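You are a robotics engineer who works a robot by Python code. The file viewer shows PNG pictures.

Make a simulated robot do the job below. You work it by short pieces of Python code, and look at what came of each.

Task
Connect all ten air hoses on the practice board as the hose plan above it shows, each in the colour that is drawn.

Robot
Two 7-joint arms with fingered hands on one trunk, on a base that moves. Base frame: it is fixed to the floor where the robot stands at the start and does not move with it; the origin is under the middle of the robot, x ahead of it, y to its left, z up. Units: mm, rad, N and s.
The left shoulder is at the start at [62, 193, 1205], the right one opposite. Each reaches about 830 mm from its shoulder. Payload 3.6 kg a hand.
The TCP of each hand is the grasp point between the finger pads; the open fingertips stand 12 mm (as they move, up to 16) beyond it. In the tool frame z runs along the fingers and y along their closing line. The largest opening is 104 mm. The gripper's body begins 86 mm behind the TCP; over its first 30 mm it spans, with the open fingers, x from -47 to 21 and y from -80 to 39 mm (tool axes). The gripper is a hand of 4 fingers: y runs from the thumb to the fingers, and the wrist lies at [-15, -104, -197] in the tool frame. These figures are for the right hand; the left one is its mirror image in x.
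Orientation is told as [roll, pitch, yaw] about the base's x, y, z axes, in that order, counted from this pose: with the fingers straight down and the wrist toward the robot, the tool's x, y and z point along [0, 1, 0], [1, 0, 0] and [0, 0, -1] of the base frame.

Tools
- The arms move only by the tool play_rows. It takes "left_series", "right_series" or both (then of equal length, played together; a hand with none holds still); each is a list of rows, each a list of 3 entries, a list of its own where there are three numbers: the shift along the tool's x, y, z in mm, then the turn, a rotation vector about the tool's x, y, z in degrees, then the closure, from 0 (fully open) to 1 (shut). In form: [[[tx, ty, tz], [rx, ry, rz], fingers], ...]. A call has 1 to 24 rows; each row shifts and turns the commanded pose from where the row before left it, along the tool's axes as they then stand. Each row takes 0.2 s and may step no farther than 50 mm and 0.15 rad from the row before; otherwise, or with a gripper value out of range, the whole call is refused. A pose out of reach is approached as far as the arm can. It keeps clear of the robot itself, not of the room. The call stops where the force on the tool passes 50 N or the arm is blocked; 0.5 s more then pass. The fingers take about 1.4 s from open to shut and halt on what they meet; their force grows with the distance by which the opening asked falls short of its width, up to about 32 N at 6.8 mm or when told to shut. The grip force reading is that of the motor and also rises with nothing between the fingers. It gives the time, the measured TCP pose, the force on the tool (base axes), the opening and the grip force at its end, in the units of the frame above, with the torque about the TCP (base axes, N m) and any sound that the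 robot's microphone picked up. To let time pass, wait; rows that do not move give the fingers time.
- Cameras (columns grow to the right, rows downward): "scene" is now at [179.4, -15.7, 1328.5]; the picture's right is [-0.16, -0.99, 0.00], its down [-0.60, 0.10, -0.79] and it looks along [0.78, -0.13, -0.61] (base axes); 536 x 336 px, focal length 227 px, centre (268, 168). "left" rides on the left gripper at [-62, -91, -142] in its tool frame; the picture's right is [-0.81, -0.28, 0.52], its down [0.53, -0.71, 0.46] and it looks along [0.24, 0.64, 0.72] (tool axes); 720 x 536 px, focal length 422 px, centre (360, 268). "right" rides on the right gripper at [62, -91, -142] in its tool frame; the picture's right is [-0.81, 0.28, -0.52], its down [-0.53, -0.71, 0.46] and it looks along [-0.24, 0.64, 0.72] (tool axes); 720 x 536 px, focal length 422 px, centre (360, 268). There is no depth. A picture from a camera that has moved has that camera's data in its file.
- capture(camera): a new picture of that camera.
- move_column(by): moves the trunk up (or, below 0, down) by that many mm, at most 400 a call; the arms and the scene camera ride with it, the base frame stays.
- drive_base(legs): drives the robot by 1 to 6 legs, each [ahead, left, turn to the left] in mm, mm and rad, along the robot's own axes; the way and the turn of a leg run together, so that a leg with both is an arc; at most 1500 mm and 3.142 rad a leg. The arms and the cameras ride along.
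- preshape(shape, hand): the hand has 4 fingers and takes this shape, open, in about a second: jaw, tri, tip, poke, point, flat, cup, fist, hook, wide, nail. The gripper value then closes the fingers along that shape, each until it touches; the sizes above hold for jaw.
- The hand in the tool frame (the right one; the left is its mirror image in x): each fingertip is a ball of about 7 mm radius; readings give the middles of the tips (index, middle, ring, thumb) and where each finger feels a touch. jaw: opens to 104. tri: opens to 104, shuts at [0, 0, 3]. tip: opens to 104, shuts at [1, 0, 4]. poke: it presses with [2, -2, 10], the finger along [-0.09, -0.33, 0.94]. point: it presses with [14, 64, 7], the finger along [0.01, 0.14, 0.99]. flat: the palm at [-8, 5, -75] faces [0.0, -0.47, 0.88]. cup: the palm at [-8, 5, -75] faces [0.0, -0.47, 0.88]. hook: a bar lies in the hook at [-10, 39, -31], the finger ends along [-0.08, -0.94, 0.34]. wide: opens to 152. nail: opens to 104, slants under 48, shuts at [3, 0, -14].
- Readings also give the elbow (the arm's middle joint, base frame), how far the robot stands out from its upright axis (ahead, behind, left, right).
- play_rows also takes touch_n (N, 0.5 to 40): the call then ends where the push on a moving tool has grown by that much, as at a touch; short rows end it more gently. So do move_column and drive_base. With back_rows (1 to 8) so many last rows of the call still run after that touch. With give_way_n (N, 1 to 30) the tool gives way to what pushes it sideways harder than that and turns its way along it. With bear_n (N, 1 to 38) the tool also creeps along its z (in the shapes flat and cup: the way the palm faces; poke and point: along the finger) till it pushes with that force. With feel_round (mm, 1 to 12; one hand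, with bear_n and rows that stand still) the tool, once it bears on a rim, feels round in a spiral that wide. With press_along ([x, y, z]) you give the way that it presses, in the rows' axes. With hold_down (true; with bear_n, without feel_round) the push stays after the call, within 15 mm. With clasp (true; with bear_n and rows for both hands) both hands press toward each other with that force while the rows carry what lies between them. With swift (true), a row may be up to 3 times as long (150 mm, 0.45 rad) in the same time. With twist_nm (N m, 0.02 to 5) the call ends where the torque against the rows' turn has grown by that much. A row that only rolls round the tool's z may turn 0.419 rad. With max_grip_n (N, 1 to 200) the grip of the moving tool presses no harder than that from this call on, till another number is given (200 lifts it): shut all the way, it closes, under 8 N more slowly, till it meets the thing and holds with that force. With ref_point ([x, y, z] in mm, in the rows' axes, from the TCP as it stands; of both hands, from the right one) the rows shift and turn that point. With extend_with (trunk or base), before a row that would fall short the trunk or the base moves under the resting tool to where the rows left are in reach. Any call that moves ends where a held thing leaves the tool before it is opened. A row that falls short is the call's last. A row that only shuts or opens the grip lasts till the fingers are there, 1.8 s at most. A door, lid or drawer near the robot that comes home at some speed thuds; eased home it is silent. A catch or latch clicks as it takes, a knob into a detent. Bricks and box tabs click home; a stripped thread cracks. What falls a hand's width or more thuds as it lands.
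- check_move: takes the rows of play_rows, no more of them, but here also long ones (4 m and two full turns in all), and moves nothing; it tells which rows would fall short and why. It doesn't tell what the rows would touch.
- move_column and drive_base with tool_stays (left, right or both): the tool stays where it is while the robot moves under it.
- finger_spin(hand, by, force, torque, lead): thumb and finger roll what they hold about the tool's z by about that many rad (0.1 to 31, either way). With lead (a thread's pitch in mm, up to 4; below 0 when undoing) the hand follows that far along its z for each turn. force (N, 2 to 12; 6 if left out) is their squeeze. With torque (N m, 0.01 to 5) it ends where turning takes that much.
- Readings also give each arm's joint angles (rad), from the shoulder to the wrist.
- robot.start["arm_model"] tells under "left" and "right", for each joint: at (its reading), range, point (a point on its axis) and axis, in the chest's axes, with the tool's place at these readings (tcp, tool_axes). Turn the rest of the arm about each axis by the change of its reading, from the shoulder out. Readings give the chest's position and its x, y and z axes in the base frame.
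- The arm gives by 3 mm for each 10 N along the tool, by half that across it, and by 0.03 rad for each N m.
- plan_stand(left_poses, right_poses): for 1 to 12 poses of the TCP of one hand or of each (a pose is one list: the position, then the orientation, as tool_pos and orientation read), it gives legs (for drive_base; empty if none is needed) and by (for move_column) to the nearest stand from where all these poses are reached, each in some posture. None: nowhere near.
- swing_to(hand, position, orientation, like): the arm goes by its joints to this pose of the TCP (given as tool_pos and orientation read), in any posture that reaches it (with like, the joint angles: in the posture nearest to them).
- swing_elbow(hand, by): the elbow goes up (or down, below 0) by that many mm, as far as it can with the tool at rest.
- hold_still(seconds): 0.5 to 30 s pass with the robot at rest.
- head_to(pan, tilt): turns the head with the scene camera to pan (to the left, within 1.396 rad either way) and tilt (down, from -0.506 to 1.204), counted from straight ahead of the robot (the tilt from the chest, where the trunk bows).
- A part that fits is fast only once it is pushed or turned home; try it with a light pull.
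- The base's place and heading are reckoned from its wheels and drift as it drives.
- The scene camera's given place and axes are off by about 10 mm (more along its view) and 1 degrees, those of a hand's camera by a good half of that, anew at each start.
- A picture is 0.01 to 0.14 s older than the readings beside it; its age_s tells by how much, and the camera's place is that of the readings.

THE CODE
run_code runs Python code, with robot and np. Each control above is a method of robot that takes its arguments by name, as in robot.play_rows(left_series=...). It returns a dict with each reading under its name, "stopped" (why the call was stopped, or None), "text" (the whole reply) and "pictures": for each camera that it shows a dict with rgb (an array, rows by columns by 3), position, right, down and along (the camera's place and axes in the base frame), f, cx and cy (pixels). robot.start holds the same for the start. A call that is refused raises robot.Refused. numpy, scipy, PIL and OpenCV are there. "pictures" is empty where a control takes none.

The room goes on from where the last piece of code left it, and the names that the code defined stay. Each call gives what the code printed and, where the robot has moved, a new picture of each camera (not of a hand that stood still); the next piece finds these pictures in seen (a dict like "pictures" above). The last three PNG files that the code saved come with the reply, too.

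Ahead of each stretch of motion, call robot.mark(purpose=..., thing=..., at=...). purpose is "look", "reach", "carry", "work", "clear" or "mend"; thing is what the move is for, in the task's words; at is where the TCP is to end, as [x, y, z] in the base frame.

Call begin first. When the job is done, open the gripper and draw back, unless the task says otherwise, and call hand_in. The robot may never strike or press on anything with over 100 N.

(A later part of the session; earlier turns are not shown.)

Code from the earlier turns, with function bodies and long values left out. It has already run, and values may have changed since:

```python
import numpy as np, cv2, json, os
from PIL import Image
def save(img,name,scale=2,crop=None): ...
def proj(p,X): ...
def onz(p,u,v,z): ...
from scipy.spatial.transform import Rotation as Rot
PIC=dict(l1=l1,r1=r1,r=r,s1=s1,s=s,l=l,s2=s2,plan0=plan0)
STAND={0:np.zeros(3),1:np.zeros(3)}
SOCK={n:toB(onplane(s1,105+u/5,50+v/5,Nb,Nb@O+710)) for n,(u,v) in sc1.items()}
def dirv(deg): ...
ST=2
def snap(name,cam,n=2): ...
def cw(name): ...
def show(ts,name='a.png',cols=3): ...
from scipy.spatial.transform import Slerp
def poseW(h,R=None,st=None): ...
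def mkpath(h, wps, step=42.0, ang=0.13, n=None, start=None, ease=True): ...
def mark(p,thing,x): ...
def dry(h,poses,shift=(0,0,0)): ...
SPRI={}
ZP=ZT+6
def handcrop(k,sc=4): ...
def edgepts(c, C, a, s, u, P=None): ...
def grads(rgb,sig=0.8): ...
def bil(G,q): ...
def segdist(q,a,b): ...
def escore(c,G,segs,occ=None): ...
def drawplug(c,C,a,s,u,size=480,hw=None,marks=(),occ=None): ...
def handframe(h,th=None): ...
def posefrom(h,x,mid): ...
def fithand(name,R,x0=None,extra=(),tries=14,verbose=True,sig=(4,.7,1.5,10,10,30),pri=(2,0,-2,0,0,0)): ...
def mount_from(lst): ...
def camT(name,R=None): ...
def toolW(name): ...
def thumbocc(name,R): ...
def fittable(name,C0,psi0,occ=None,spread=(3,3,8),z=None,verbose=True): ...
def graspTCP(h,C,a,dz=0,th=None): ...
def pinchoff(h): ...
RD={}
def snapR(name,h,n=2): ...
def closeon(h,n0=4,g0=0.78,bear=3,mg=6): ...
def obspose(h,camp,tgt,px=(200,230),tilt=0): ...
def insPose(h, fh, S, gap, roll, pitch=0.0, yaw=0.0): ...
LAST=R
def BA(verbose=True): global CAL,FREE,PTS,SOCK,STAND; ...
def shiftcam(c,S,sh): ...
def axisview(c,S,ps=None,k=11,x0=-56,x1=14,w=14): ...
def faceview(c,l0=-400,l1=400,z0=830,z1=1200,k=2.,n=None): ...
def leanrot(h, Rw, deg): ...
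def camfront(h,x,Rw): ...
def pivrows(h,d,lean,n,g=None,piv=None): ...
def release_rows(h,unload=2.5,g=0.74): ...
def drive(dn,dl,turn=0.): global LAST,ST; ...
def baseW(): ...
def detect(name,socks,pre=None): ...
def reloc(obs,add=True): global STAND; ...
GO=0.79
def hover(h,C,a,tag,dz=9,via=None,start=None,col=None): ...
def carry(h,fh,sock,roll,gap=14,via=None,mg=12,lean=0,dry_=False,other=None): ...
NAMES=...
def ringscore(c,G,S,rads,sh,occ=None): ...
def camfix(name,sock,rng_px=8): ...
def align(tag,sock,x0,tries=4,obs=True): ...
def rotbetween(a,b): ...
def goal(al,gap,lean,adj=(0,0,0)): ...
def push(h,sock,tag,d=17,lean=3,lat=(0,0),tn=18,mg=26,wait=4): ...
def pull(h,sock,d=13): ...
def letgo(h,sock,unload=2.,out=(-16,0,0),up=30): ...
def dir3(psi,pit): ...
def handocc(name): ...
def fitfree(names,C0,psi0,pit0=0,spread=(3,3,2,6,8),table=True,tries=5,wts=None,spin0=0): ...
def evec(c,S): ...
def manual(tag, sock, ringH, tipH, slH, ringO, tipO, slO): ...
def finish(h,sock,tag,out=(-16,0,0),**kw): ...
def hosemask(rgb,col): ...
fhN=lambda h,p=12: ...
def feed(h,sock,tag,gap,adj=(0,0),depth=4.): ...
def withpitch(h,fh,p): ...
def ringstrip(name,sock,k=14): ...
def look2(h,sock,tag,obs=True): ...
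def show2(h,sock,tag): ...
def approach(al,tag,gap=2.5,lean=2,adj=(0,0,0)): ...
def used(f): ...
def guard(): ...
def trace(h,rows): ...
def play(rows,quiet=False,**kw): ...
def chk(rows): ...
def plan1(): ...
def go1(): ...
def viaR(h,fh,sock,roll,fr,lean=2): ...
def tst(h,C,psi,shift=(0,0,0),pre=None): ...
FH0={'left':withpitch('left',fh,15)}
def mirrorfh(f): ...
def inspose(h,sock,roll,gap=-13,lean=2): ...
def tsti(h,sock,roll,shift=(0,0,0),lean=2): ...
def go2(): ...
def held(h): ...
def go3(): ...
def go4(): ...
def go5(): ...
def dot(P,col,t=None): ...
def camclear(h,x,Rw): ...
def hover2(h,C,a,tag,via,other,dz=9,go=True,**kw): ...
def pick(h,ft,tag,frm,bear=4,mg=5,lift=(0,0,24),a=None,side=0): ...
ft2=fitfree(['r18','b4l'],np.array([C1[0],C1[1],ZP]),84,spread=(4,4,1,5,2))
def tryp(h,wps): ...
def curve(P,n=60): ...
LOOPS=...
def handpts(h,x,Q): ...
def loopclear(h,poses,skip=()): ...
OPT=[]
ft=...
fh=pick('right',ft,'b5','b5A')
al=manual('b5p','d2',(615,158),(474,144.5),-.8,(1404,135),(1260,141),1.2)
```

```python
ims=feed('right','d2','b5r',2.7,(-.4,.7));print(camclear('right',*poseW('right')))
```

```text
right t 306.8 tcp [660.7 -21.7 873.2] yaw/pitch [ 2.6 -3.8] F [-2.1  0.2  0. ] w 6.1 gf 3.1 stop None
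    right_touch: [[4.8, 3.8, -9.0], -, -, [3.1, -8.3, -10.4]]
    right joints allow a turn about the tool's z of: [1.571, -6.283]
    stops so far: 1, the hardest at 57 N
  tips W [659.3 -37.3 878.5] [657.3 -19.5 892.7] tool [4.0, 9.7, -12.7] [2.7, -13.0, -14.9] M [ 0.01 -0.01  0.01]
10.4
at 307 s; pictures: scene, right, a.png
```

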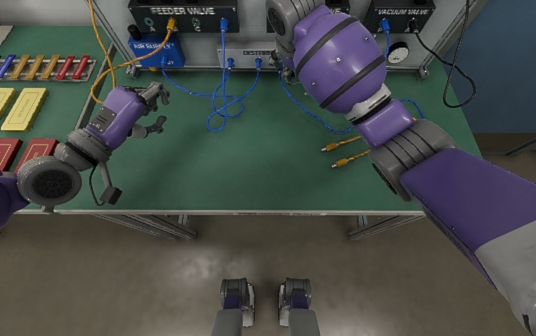

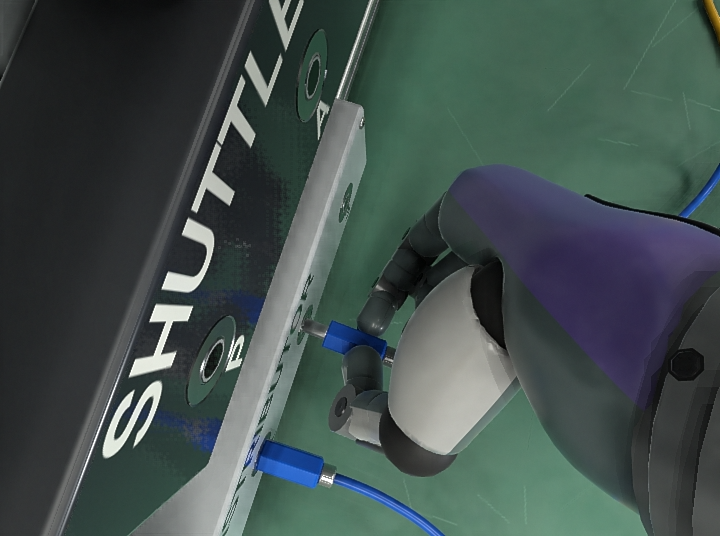

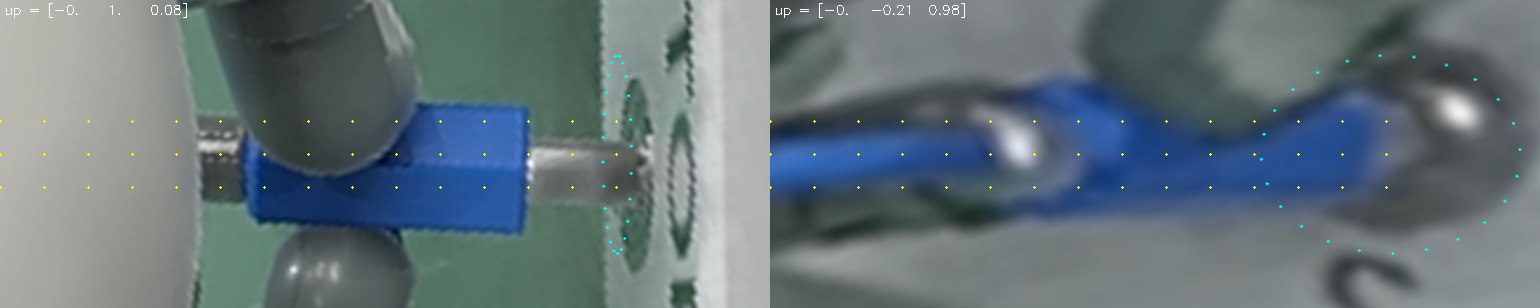

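```python
w=finish('right','d2','b5s',out=(-36,0,0),lat=(-.4,.6),lean=2.5)
if w is not None:
    rows={'right':mkpath('right',[w])};print([camclear('right',*t) for t in trace('right',rows['right'])])
    play(rows);snap('s21','scene',6);snapR('l34','left',3);snapR('r19','right',3);save(PIC['l34']['rgb'],'b.png',1.6)
```

```text
right t 310.5 tcp [672.4 -20.9 872.4] yaw/pitch [ 1.1 -1.7] F [-12.4   0.9  -1.7] w 4.2 gf 26.2 stop None
    right_touch: [[4.9, 5.0, -9.2], -, -, [4.4, -6.8, -9.9]]
    right joints allow a turn about the tool's z of: [1.571, -6.283]
    heard: snap
    stops so far: 1, the hardest at 57 N
  tips W [669.8 -35.6 878. ] [668.2 -19.1 891.1] tool [3.3, 8.9, -12.8] [2.5, -12.1, -14.7] M [-0.   -0.06 -0.04]
right t 311.8 tcp [671.7 -19.9 871.9] yaw/pitch [ 1.2 -1.6] F [ 8.4  2.4 -1.5] w 3.7 gf 25.8 stop None
    right_touch: [[4.4, 3.8, -8.0], -, -, [5.8, -8.3, -8.5]]
    right joints allow a turn about the tool's z of: [1.745, -6.283]
    stops so far: 1, the hardest at 57 N
  hand moved [-0.7  1.  -0.5]
[40.0]
right t 313.5 tcp [640.  -35.8 897.9] yaw/pitch [ 0.9 -1.4] F [-0.3  0.6  0. ] w 26.0 gf 0.0 stop None
    right joints allow a turn about the tool's z of: [0.873, -6.283]
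    stops so far: 1, the hardest at 57 N
at 313 s; pictures: scene, right, a.png, b.png
```

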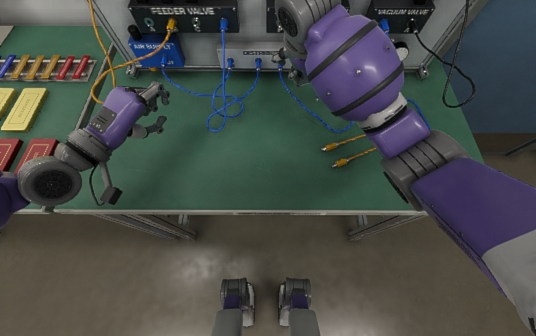

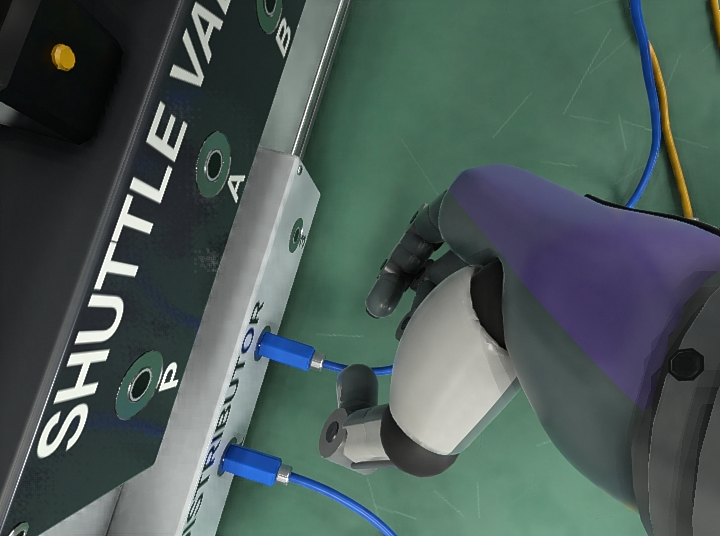

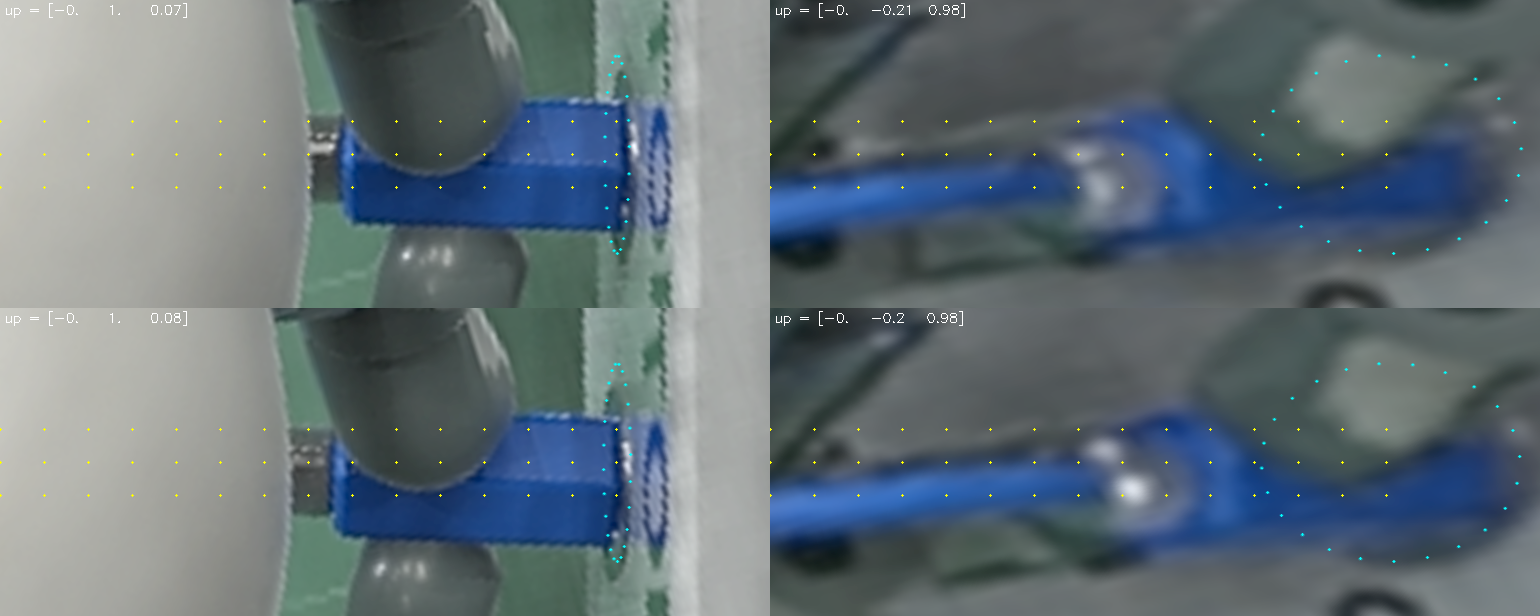

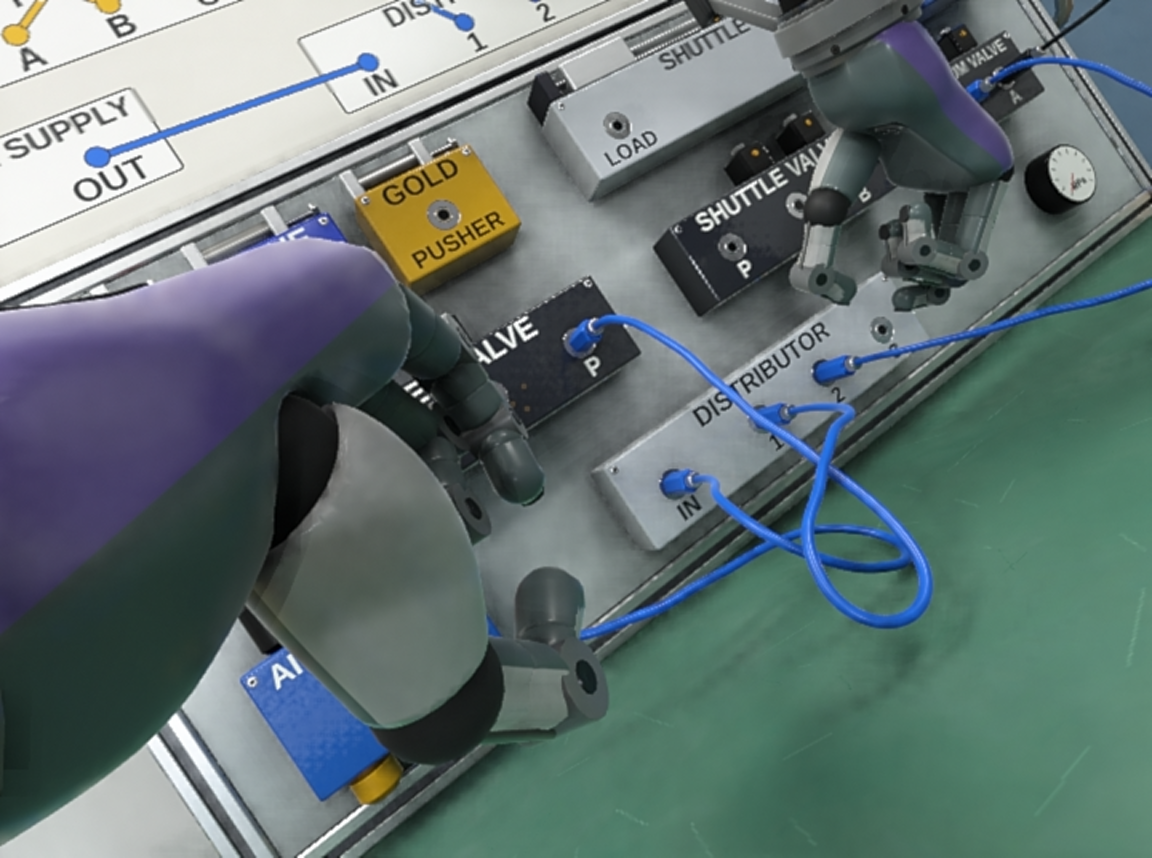

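```python
LOOPS['B3']=curve([(686,-26,883),(656,-26,883),(600,-45,878),(550,-95,868),(508,-160,862),(500,-215,880),(545,-245,935),(600,-246,970),(656,-241,980),(686,-241,980)])
def drawloops(name,sc=2):
    c=cw(name);im=cv2.resize(c['rgb'],None,fx=sc,fy=sc,interpolation=cv2.INTER_CUBIC)
    for k,C in LOOPS.items():
        for P in C[::2]:
            if (P-c['position'])@c['along']>30:
                u,v=proj(c,P)*sc+(sc-1)/2
                if abs(u)<5000 and abs(v)<5000: cv2.circle(im,(int(u),int(v)),2,(255,0,0),-1)
    return im
Image.fromarray(drawloops('s21',3)[:700]).save('a.png');show([drawloops('l31',1),drawloops('r19',1),drawloops('l34',1),drawloops('b5A',1)],'b.png',cols=2)
FH0['right']=withpitch('right',fh,8);FH0['left']=mirrorfh(FH0['right'])
for sh in ((-10,120,0),(-10,170,0),(-10,220,0)):
    tsti('right','fC',14,sh);tsti('right','BLUE',35,sh)
print([camclear('right',*inspose('right','fC',14,lean=L)) for L in (-8,-5,0,2,5)])
```

```text
right fC 14 (-10, 120, 0) (np.float64(689.7), array([ 220., 1159.])) wrist [ 583.  218. 1165.] right hand would fall short: row 1 (row 1: joint 6, 7 at its end (1 is at the shoulder); short by 12.0 mm and 0.035 rad; another posture of the arm reaches the 
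right BLUE 35 (-10, 120, 0) (np.float64(689.7), array([ 207., 1270.])) wrist [ 583.  203. 1275.] right hand would fall short: row 1 (row 1: joint 6, 7 at its end (1 is at the shoulder); short by 24.0 mm and 0.0 rad; another posture of the arm reaches the la
right fC 14 (-10, 170, 0) (np.float64(689.7), array([ 220., 1159.])) wrist [ 583.  218. 1165.] right hand would fall short: row 1 (row 1: joint 6, 7 at its end (1 is at the shoulder); short by 5.0 mm and 0.017 rad; another posture of the arm reaches the l
right BLUE 35 (-10, 170, 0) (np.float64(689.7), array([ 207., 1270.])) wrist [ 583.  203. 1275.] right hand would fall short: row 1 (row 1: joint 6, 7 at its end (1 is at the shoulder); short by 12.0 mm and 0.0 rad; another posture of the arm reaches the la
right fC 14 (-10, 220, 0) (np.float64(689.7), array([ 220., 1159.])) wrist [ 583.  218. 1165.] every row is in reach
right BLUE 35 (-10, 220, 0) (np.float64(689.7), array([ 207., 1270.])) wrist [ 583.  203. 1275.] every row is in reach
[-0.8, 8.2, 13.3, 14.6, 18.8]
at 313 s; pictures: scene, a.png, b.png
```

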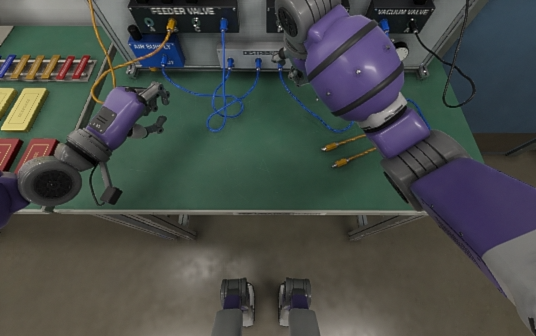

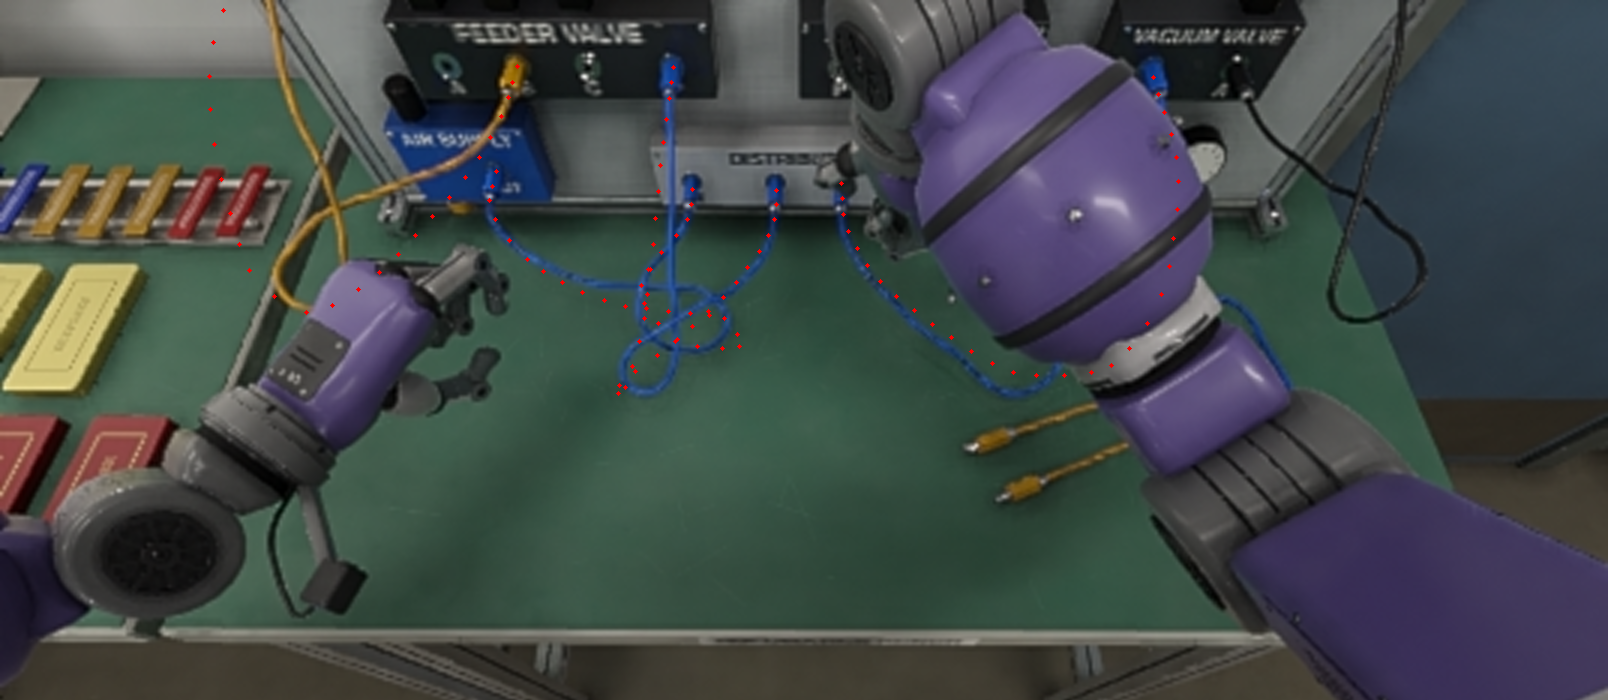

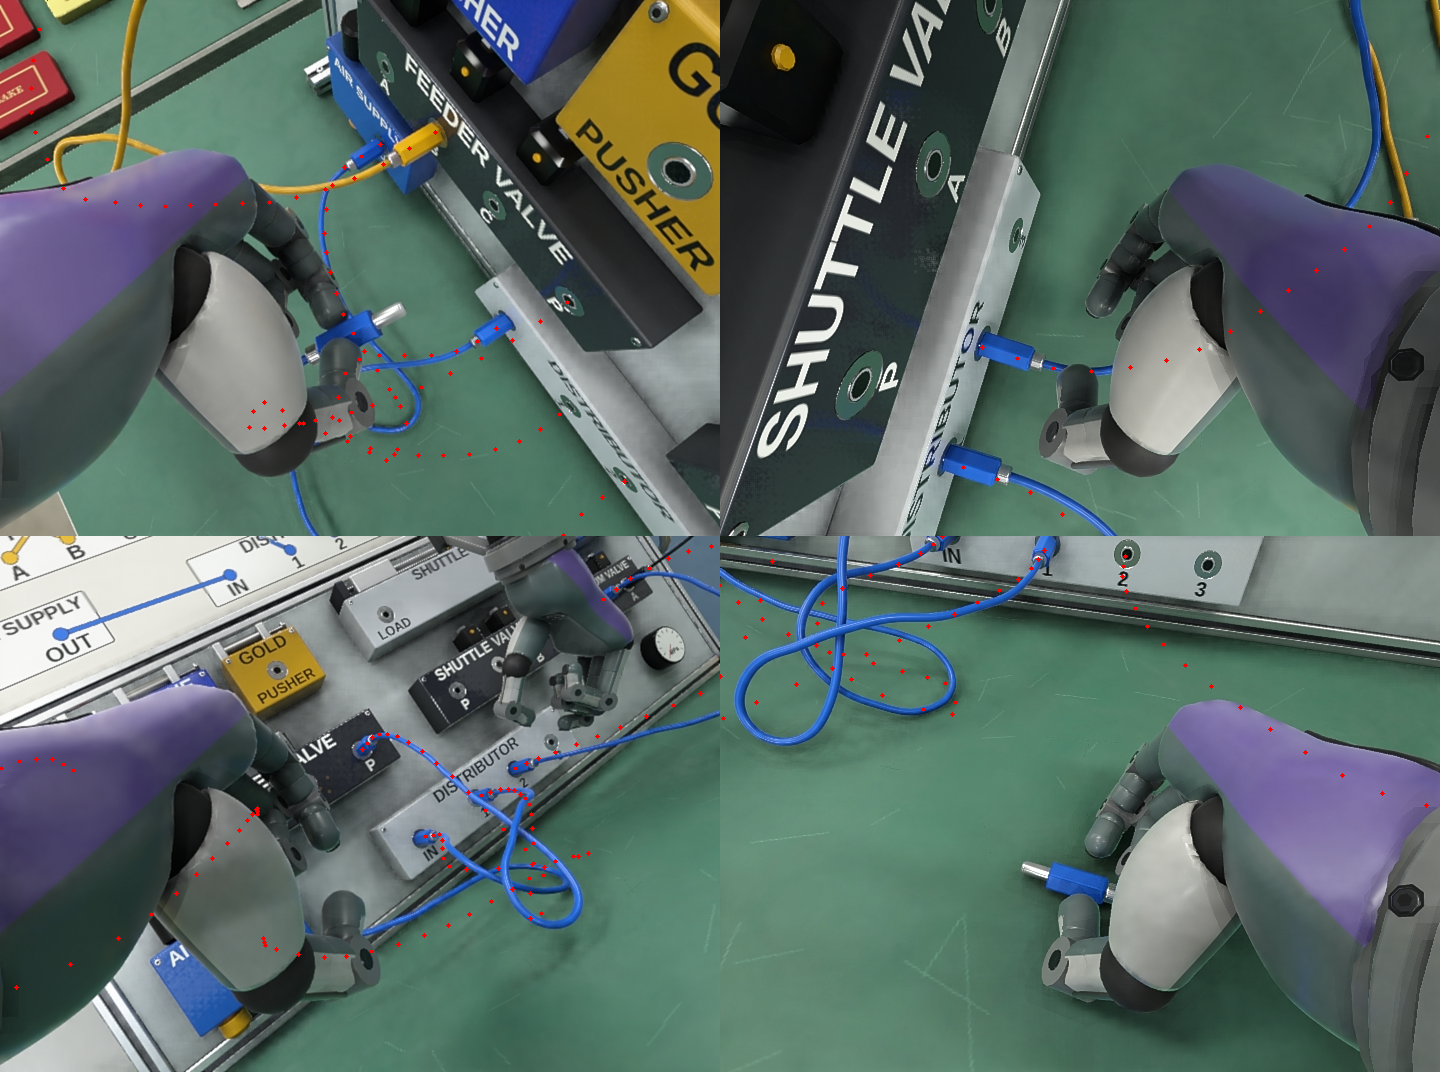

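```python
LOOPS['Y1']=curve([(686,210,980),(656,210,980),(610,225,975),(570,275,962),(540,335,950),(505,345,945),(489,317,951),(510,300,975),(560,318,1040),(610,312,1072),(656,305,1080),(686,305,1080)])
for sh in ((-55,170,0),(-55,200,0)):
    x1,R1=inspose('right','fC',14);print(sh,dry('right',[(np.array([470,-40,1000.])+sh,R1),(x1+[-90,-30,20],R1),(x1,R1)],sh)[:150])
    tsti('right','fC',14,sh)
p_,Q_=poseW('left');print(loopclear('left',[(p_+[-55*t,60*t,0],Q_) for t in np.linspace(0,1,8)]+[(p_+[-55,60+140*t,0],Q_) for t in np.linspace(0,1,15)]))
c=cw('b4l');ft2=fittable('b4l',onz(c,625,392,ZP),113);show([ft2['img']]);print(onz(cw('s21'),340.5,162.5,ZP))
xg,Rg=graspTCP('right',ft2['C'],ft2['a'],1);print(loopclear('right',[(xg,Rg),(xg+[0,0,40],Rg),(xg+[0,0,80],Rg)]))
```

```text
(-55, 170, 0) right hand would fall short: row 1, 2 (row 1: joint 6, 7 at its end (1 is at the shoulder); short by 106.0 mm and 0.209 rad; another posture of the ar
right fC 14 (-55, 170, 0) (np.float64(689.7), array([ 220., 1159.])) wrist [ 583.  218. 1165.] every row is in reach
(-55, 200, 0) right hand would fall short: row 1, 2 (row 1: joint 6, 7 at its end (1 is at the shoulder); short by 106.0 mm and 0.209 rad; another posture of the ar
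right fC 14 (-55, 200, 0) (np.float64(689.7), array([ 220., 1159.])) wrist [ 583.  218. 1165.] every row is in reach
{'Y1': (22, 5), 'B2': (82, 0), 'B1': (109, 0), 'B3': (260, 0)}
b4l plug [ 427.9 -161.5  826.8] psi 114.2 spin -4 score [-835, -835, -834, -834, -834]
[ 428.23 -160.9   826.8 ]
{'Y1': (391, 2), 'B2': (225, 1), 'B1': (217, 0), 'B3': (2, 0)}
at 313 s; pictures: scene, a.png
```

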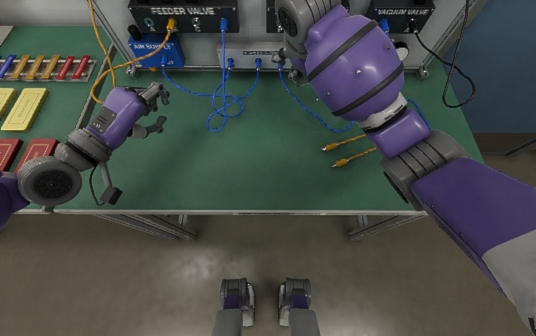

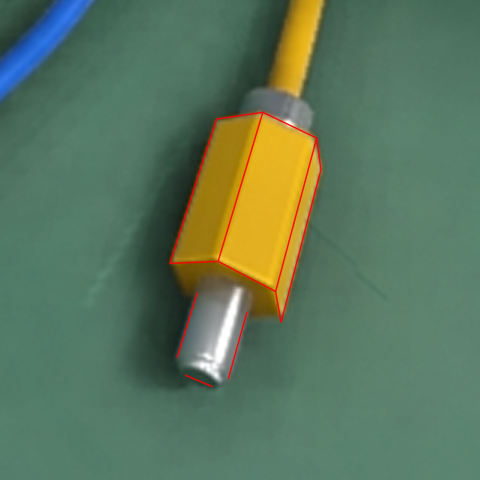

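```python
def hoverpath(h,C,a,via,dz=9):
    xg,Rg=graspTCP(h,C,a,dz);p,Q=poseW(h);sl=Slerp([0,1],Rot.from_matrix([Q,Rg]))
    return [(v[0],sl(v[1]).as_matrix(),GO) for v in via]+[(xg+[0,0,16],Rg,GO),(xg,Rg,GO)]
via=[((585,-52,940),.2),((455,-120,915),.8)]
lc=loopclear('right',trace('right',mkpath('right',hoverpath('right',ft2['C'],ft2['a'],via),step=15,ang=.06)));print(lc)
if lc['B3'][0]>-3: ft=hover2('right',ft2['C'],ft2['a'],'y2A',via,None,thing='plug of a yellow hose')
```

```text
{'Y1': (213, 0), 'B2': (61, 0), 'B1': (115, 0), 'B3': (0, 34)}
check: every row is in reach
right fingertips at the last pose, as now bent (base frame): [[562.0, -228.0, 838.0], [531.0, -245.0, 862.0], [522.0, -261.0, 862.0], [523.0, -216.0, 839.0]]
  right ends at [ 429. -163.  824.] max n tcp 631 cam 635 min z 824
right t 317.5 tcp [ 428.4 -163.   824.7] yaw/pitch [114.4   0.2] F [ 0.3 -0.1 -0.2] w 23.3 gf 0.1 stop None
    right joints allow a turn about the tool's z of: [0.0, 0.0]
    stops so far: 1, the hardest at 57 N
y2A plug [ 428.8 -163.8  826.8] psi 113.7 spin -2 score [-891, -891, -890, -889, -882]
at 317 s; pictures: scene, right, a.png
```

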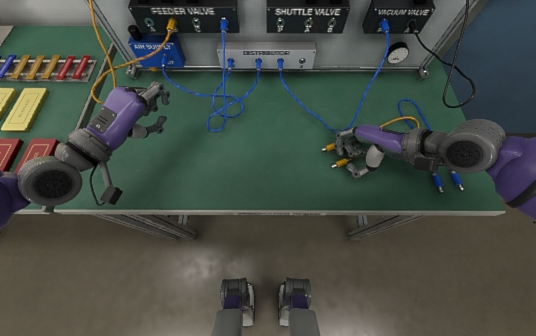

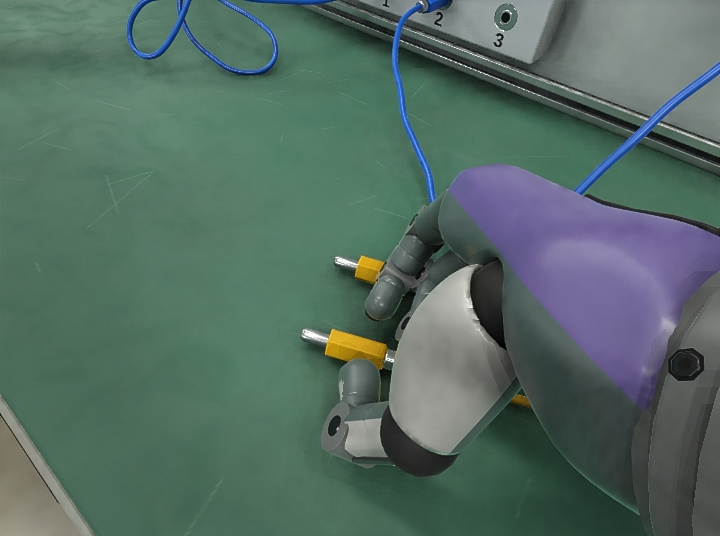

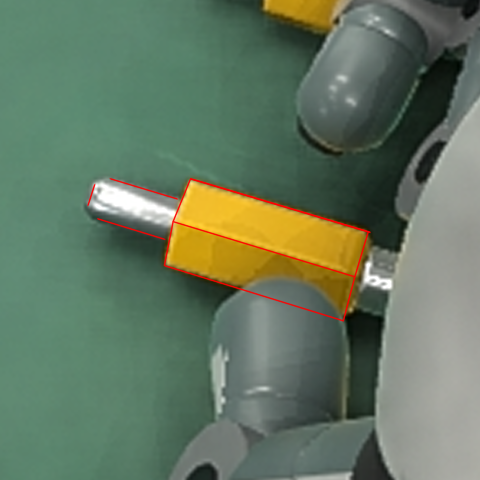

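```python
fh=pick('right',ft,'y2','y2A')
def go6():
    h='right';p,Q=poseW(h);Q2=Rot.from_rotvec([0,0,np.radians(-18)]).as_matrix()@Q
    rows={h:mkpath(h,[((438,-75,895),Q2,1.)],step=30)}
    if 'every row' not in chk(rows): return
    mark('carry','yellow hose plug to '+NAMES['fC'],SOCK['fC']-[16,0,10]);play(rows,max_grip_n=6)
    if not held(h): return
    drives([(-55,60,0),(0,125,0)]);snap('s22','scene',4);snapR('l35','left',3);snapR('r20','right',3)
def drives(legs):
    global ST,LAST
    old=STAND[ST].copy();R=robot.drive_base(legs=[[float(a) for a in g] for g in legs]);LAST=R;ST=max(STAND)+1;STAND[ST]=old;SPRI[ST]=old.copy()
    print('drive',R['stopped'],baseW());return R
if held('right'): go6()
print(LAST['right_grip_width'])
```

```text
right t 319.9 tcp [ 430.6 -164.6  814.1] yaw/pitch [114.   -0.3] F [-0.1 -0.5  6. ] w 9.3 gf 4.6 stop None
    right_touch: [[0.9, 9.5, -9.0], -, -, [0.5, -11.5, -9.2]]
    right joints allow a turn about the tool's z of: [0.0, 0.0]
    stops so far: 1, the hardest at 57 N
  tips W [ 441.  -163.4  827.3] [ 418.9 -173.9  829.3] tool [3.4, 10.0, -13.1] [3.8, -14.5, -15.2] M [-0.03 -0.01  0.02]
right t 320.9 tcp [ 429.4 -163.3  836.8] yaw/pitch [113.9  -0.4] F [ 0.   0.8 -0.4] w 8.1 gf 2.7 stop None
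    right_touch: [[2.3, 5.5, -11.5], -, -, [2.1, -7.5, -12.2]]
    right joints allow a turn about the tool's z of: [2.443, 0.0]
    stops so far: 1, the hardest at 57 N
  tips W [ 440.4 -161.6  851.5] [ 417.7 -172.5  852.1] tool [4.2, 10.6, -14.4] [3.8, -14.5, -15.2] M [-0.02 -0.01 -0.01]
along,left,up,yaw,pitch,spin [ 5.4 -0.1 -1.9  1.4  1.8 -2.9]
along,left,up,yaw,pitch,spin [ 5.5  0.3 -3.1  0.8  0.8 -3.1]
check: every row is in reach
right fingertips at the last pose, as now bent (base frame): [[618.0, -170.0, 909.0], [589.0, -185.0, 939.0], [576.0, -198.0, 937.0], [598.0, -157.0, 910.0]]
  right ends at [438. -75. 895.] max n tcp 438 cam 358 min z 844
right t 322.4 tcp [438.2 -77.1 895.8] yaw/pitch [95.7 -0.1] F [-0.3  0.7 -1.2] w 5.8 gf 3.1 stop None
    right_touch: [[2.7, 3.9, -9.6], -, -, [4.2, -8.0, -8.5]]
    right joints allow a turn about the tool's z of: [1.745, -0.524]
    stops so far: 1, the hardest at 57 N
drive None [ -2.1 190.    0.7]
5.6
at 326 s; pictures: scene, right, left, a.png
```

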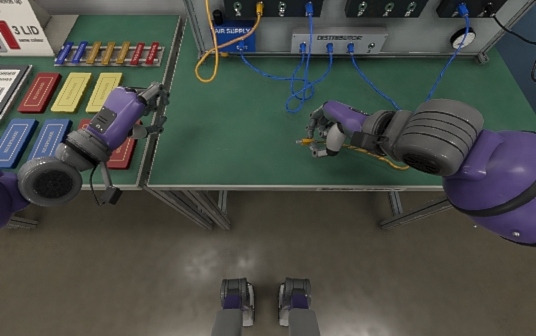

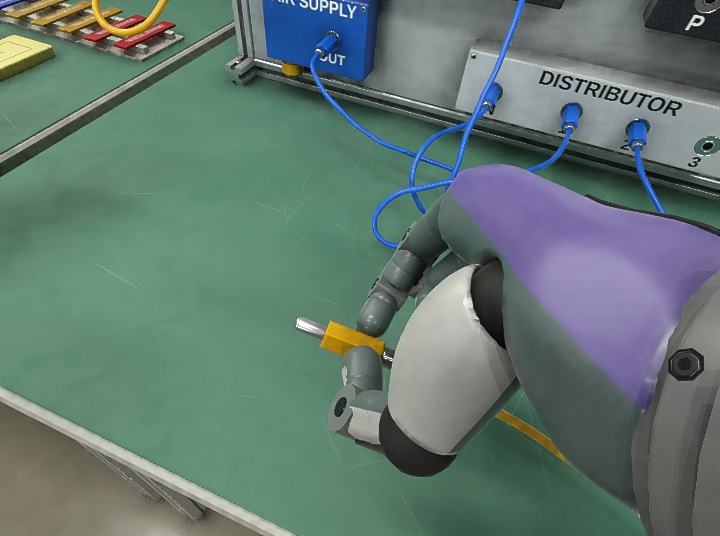

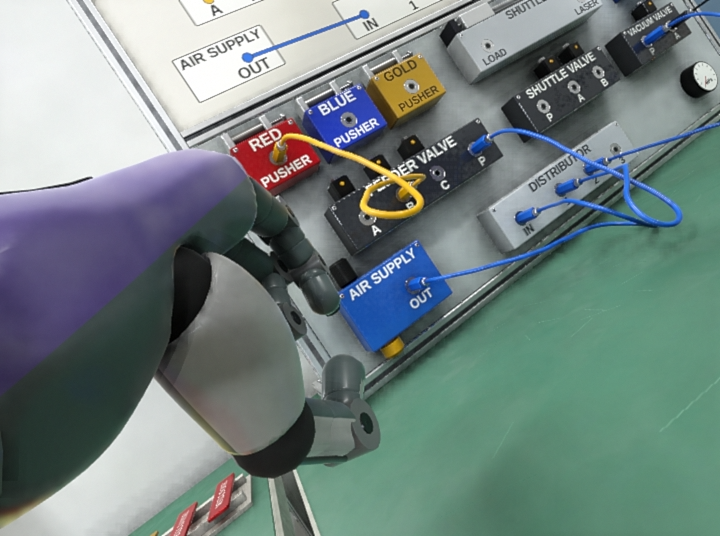

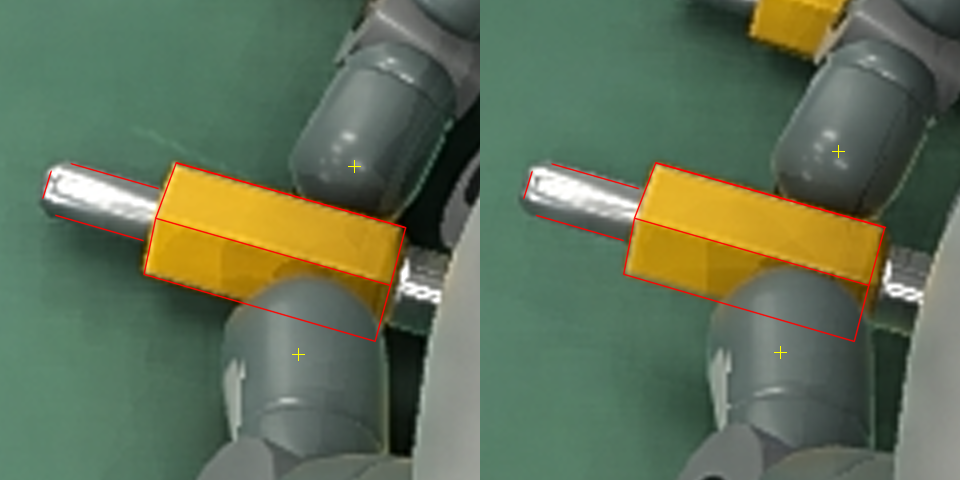

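```python
reloc(detect('l35',['BLUE','GOLD','LOAD','fC','sP','sA','sB'])+detect('r20',['d3']))
fh2=fithand('r20',RD['r20'],pri=(6,0,-3,0,6,0),sig=(4,.6,1.5,1.5,10,30),tries=4,verbose=False);print(fh2['x'].round(1))
f13=withpitch('right',fh2,9);Qs=viaR('right',f13,'fC',14,[.25,.7],lean=1)
via=[((440,135,985),Qs[0],1.),((535,168,1015),Qs[1],1.)]
x1,R1=insPose('right',f13,SOCK['fC'],14,14)
print(loopclear('right',trace('right',mkpath('right',via+[(x1+[-30,0,-3],R1,1.),(x1,R1,1.),(x1+[27,0,0],R1,1.)],step=12,ang=.06))))
carry('right',f13,'fC',14,via=via,lean=1,mg=6,dry_=True)
```

```text
stand [-0.3 -0.8 -8.9] base [ -0.3 191.9   0.3] resid mm [('BLUE', 0.2), ('GOLD', 0.6), ('LOAD', 0.9), ('fC', 0.7), ('sP', 1.0), ('sA', 1.1), ('sB', 1.1), ('d3', 1.8)]
[ 6.2  0.1 -5.  -0.6 11.9 -2.9]
{'Y1': (11, 34), 'B2': (5, 33), 'B1': (90, 30), 'B3': (160, 34)}
cam front at home (np.float64(701.0), array([ 220., 1161.]))
check: every row is in reach
right fingertips at the last pose, as now bent (base frame): [[914.0, -140.0, 982.0], [899.0, -122.0, 1019.0], [887.0, -107.0, 1023.0], [927.0, -124.0, 989.0]]
  right ends at [642. 160. 971.] max n tcp 642 cam 675 min z 910
at 326 s; pictures: scene, b.png
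```

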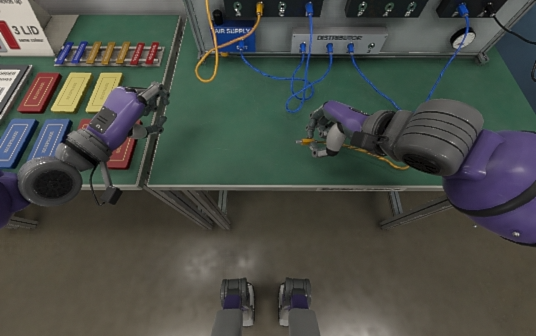

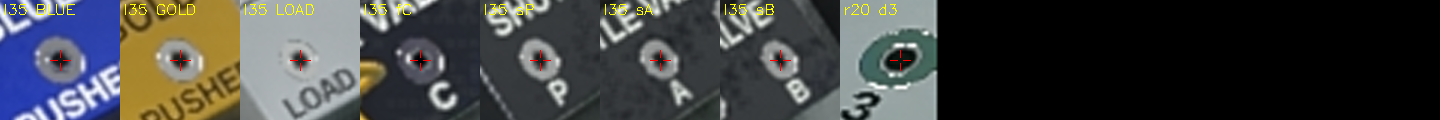

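```python
f13=withpitch('right',fh2,13)
R=carry('right',f13,'fC',14,via=via,lean=2,mg=6)
if R is not None: show2('right','fC','y2p');print(camclear('right',*poseW('right')))
```

```text
cam front at home (np.float64(701.2), array([ 220., 1161.]))
check: every row is in reach
right fingertips at the last pose, as now bent (base frame): [[914.0, -140.0, 982.0], [899.0, -122.0, 1019.0], [887.0, -107.0, 1022.0], [927.0, -124.0, 989.0]]
  right ends at [642. 160. 970.] max n tcp 642 cam 675 min z 910
right t 329.7 tcp [643.  160.1 970.7] yaw/pitch [  2.8 -10.6] F [-0.3  0.5 -1.1] w 5.9 gf 3.1 stop None
    right_touch: [[0.5, 3.5, -9.0], -, -, [2.3, -7.7, -9.7]]
    right joints allow a turn about the tool's z of: [0.524, -2.618]
    stops so far: 1, the hardest at 57 N
  tips W [642.7 148.7 983. ] [641.7 168.9 988.9] tool [4.0, 8.1, -14.1] [3.3, -12.9, -15.3] M [-0.01  0.01  0.02]
[1.798, 0.086, -1.299, 1.035, 0.801, -1.84, 2.519]
25.5
at 331 s; pictures: scene, right, c.png
```

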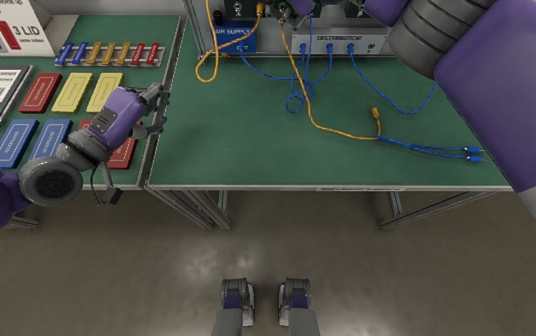

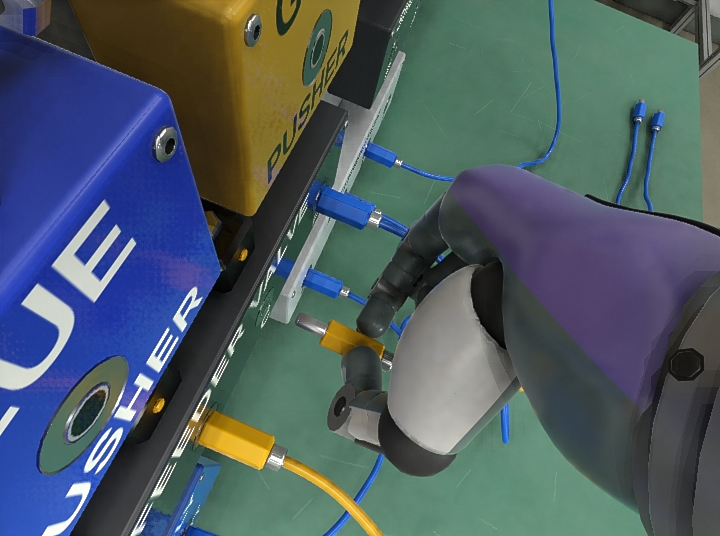

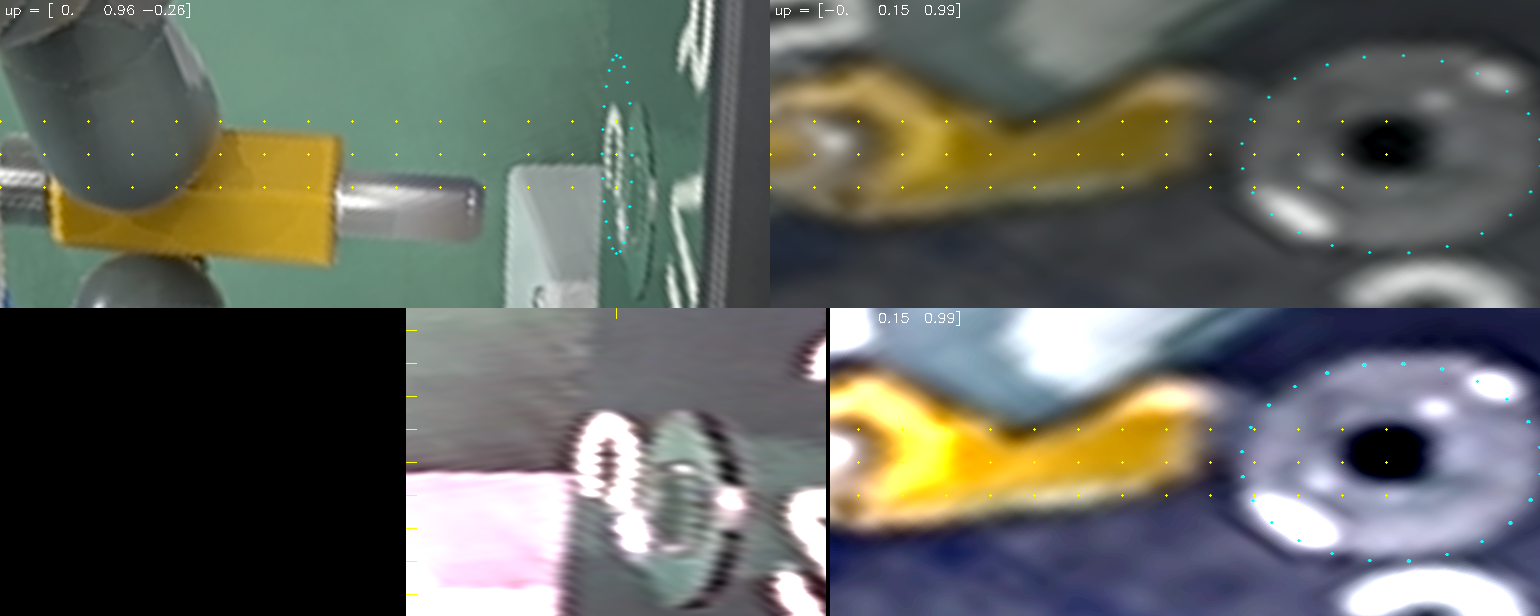

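```python
al=manual('y2p','fC',(638,200),(483,209),-3.8,(1388,145),(1245,124),3.0)
for L in (2,3,4):
    xA,RA=goal(al,2.5,L);print(L,camclear('right',xA,RA),camclear('right',xA+[15.5,0,0],RA))
approach(al,'y2q',lean=3)
```

```text
tip-S [-14.1  -0.3   2. ] gap by observer 13.0 yaw,pitch [-3.   3.5] in hand yaw,pitch [-2.3 15. ]
2 16.1 9.4
3 17.8 10.2
4 19.4 11.3
cam front at home (np.float64(701.0), array([ 220., 1159.]))
check: every row is in reach
right fingertips at the last pose, as now bent (base frame): [[922.0, -148.0, 981.0], [907.0, -131.0, 1018.0], [894.0, -117.0, 1021.0], [934.0, -132.0, 987.0]]
  right ends at [654. 159. 969.] max n tcp 654 cam 687 min z 969
right t 331.6 tcp [655.1 157.8 969.3] yaw/pitch [  4.9 -11.2] F [-0.5  0.1 -0.2] w 5.4 gf 2.5 stop None
    right_touch: [[0.7, 3.4, -8.7], -, -, [2.3, -8.6, -10.4]]
    right joints allow a turn about the tool's z of: [0.349, -2.269]
    stops so far: 1, the hardest at 57 N
[1.806, 0.065, -1.3, 0.958, 0.798, -1.791, 2.438]
at 332 s; pictures: scene, right, c.png
```

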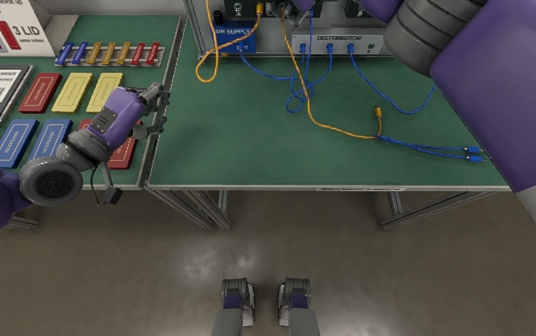

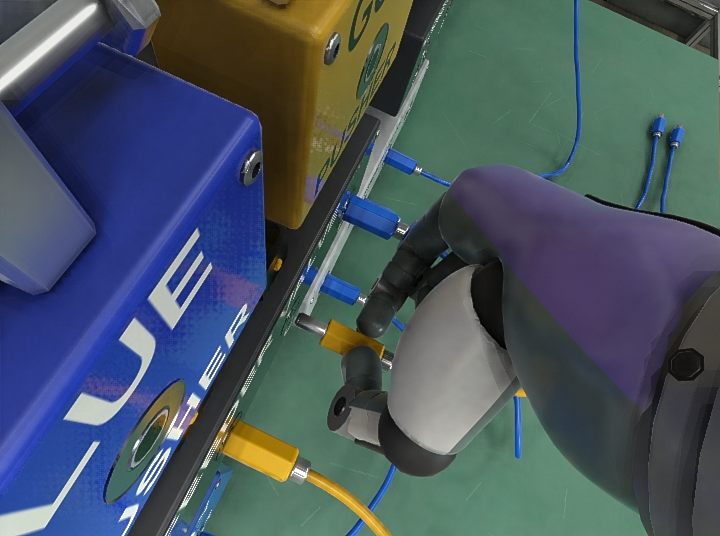

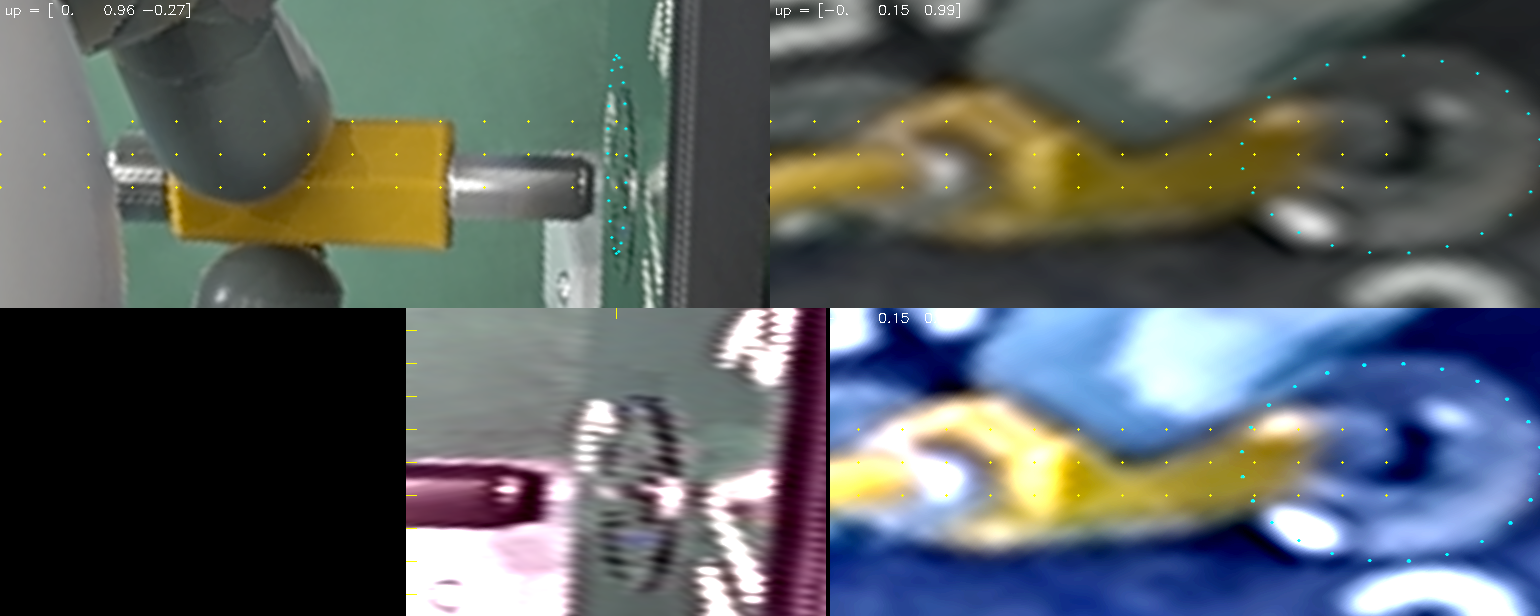

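```python
ims=feed('right','fC','y2r',2.5,(.15,0));print(camclear('right',*poseW('right')))
```

```text
right t 333.4 tcp [659.9 158.  968.2] yaw/pitch [  4.9 -11.2] F [-1.2 -0.3 -0.9] w 5.4 gf 3.5 stop None
    right_touch: [[2.3, 3.0, -9.0], -, -, [1.5, -8.4, -9.4]]
    right joints allow a turn about the tool's z of: [0.349, -2.269]
    stops so far: 1, the hardest at 57 N
  tips W [660.2 146.6 980.5] [658.4 166.7 986.5] tool [4.0, 8.1, -14.1] [3.3, -12.9, -15.3] M [ 0.01  0.02 -0.03]
12.5
at 333 s; pictures: scene, right, a.png
```

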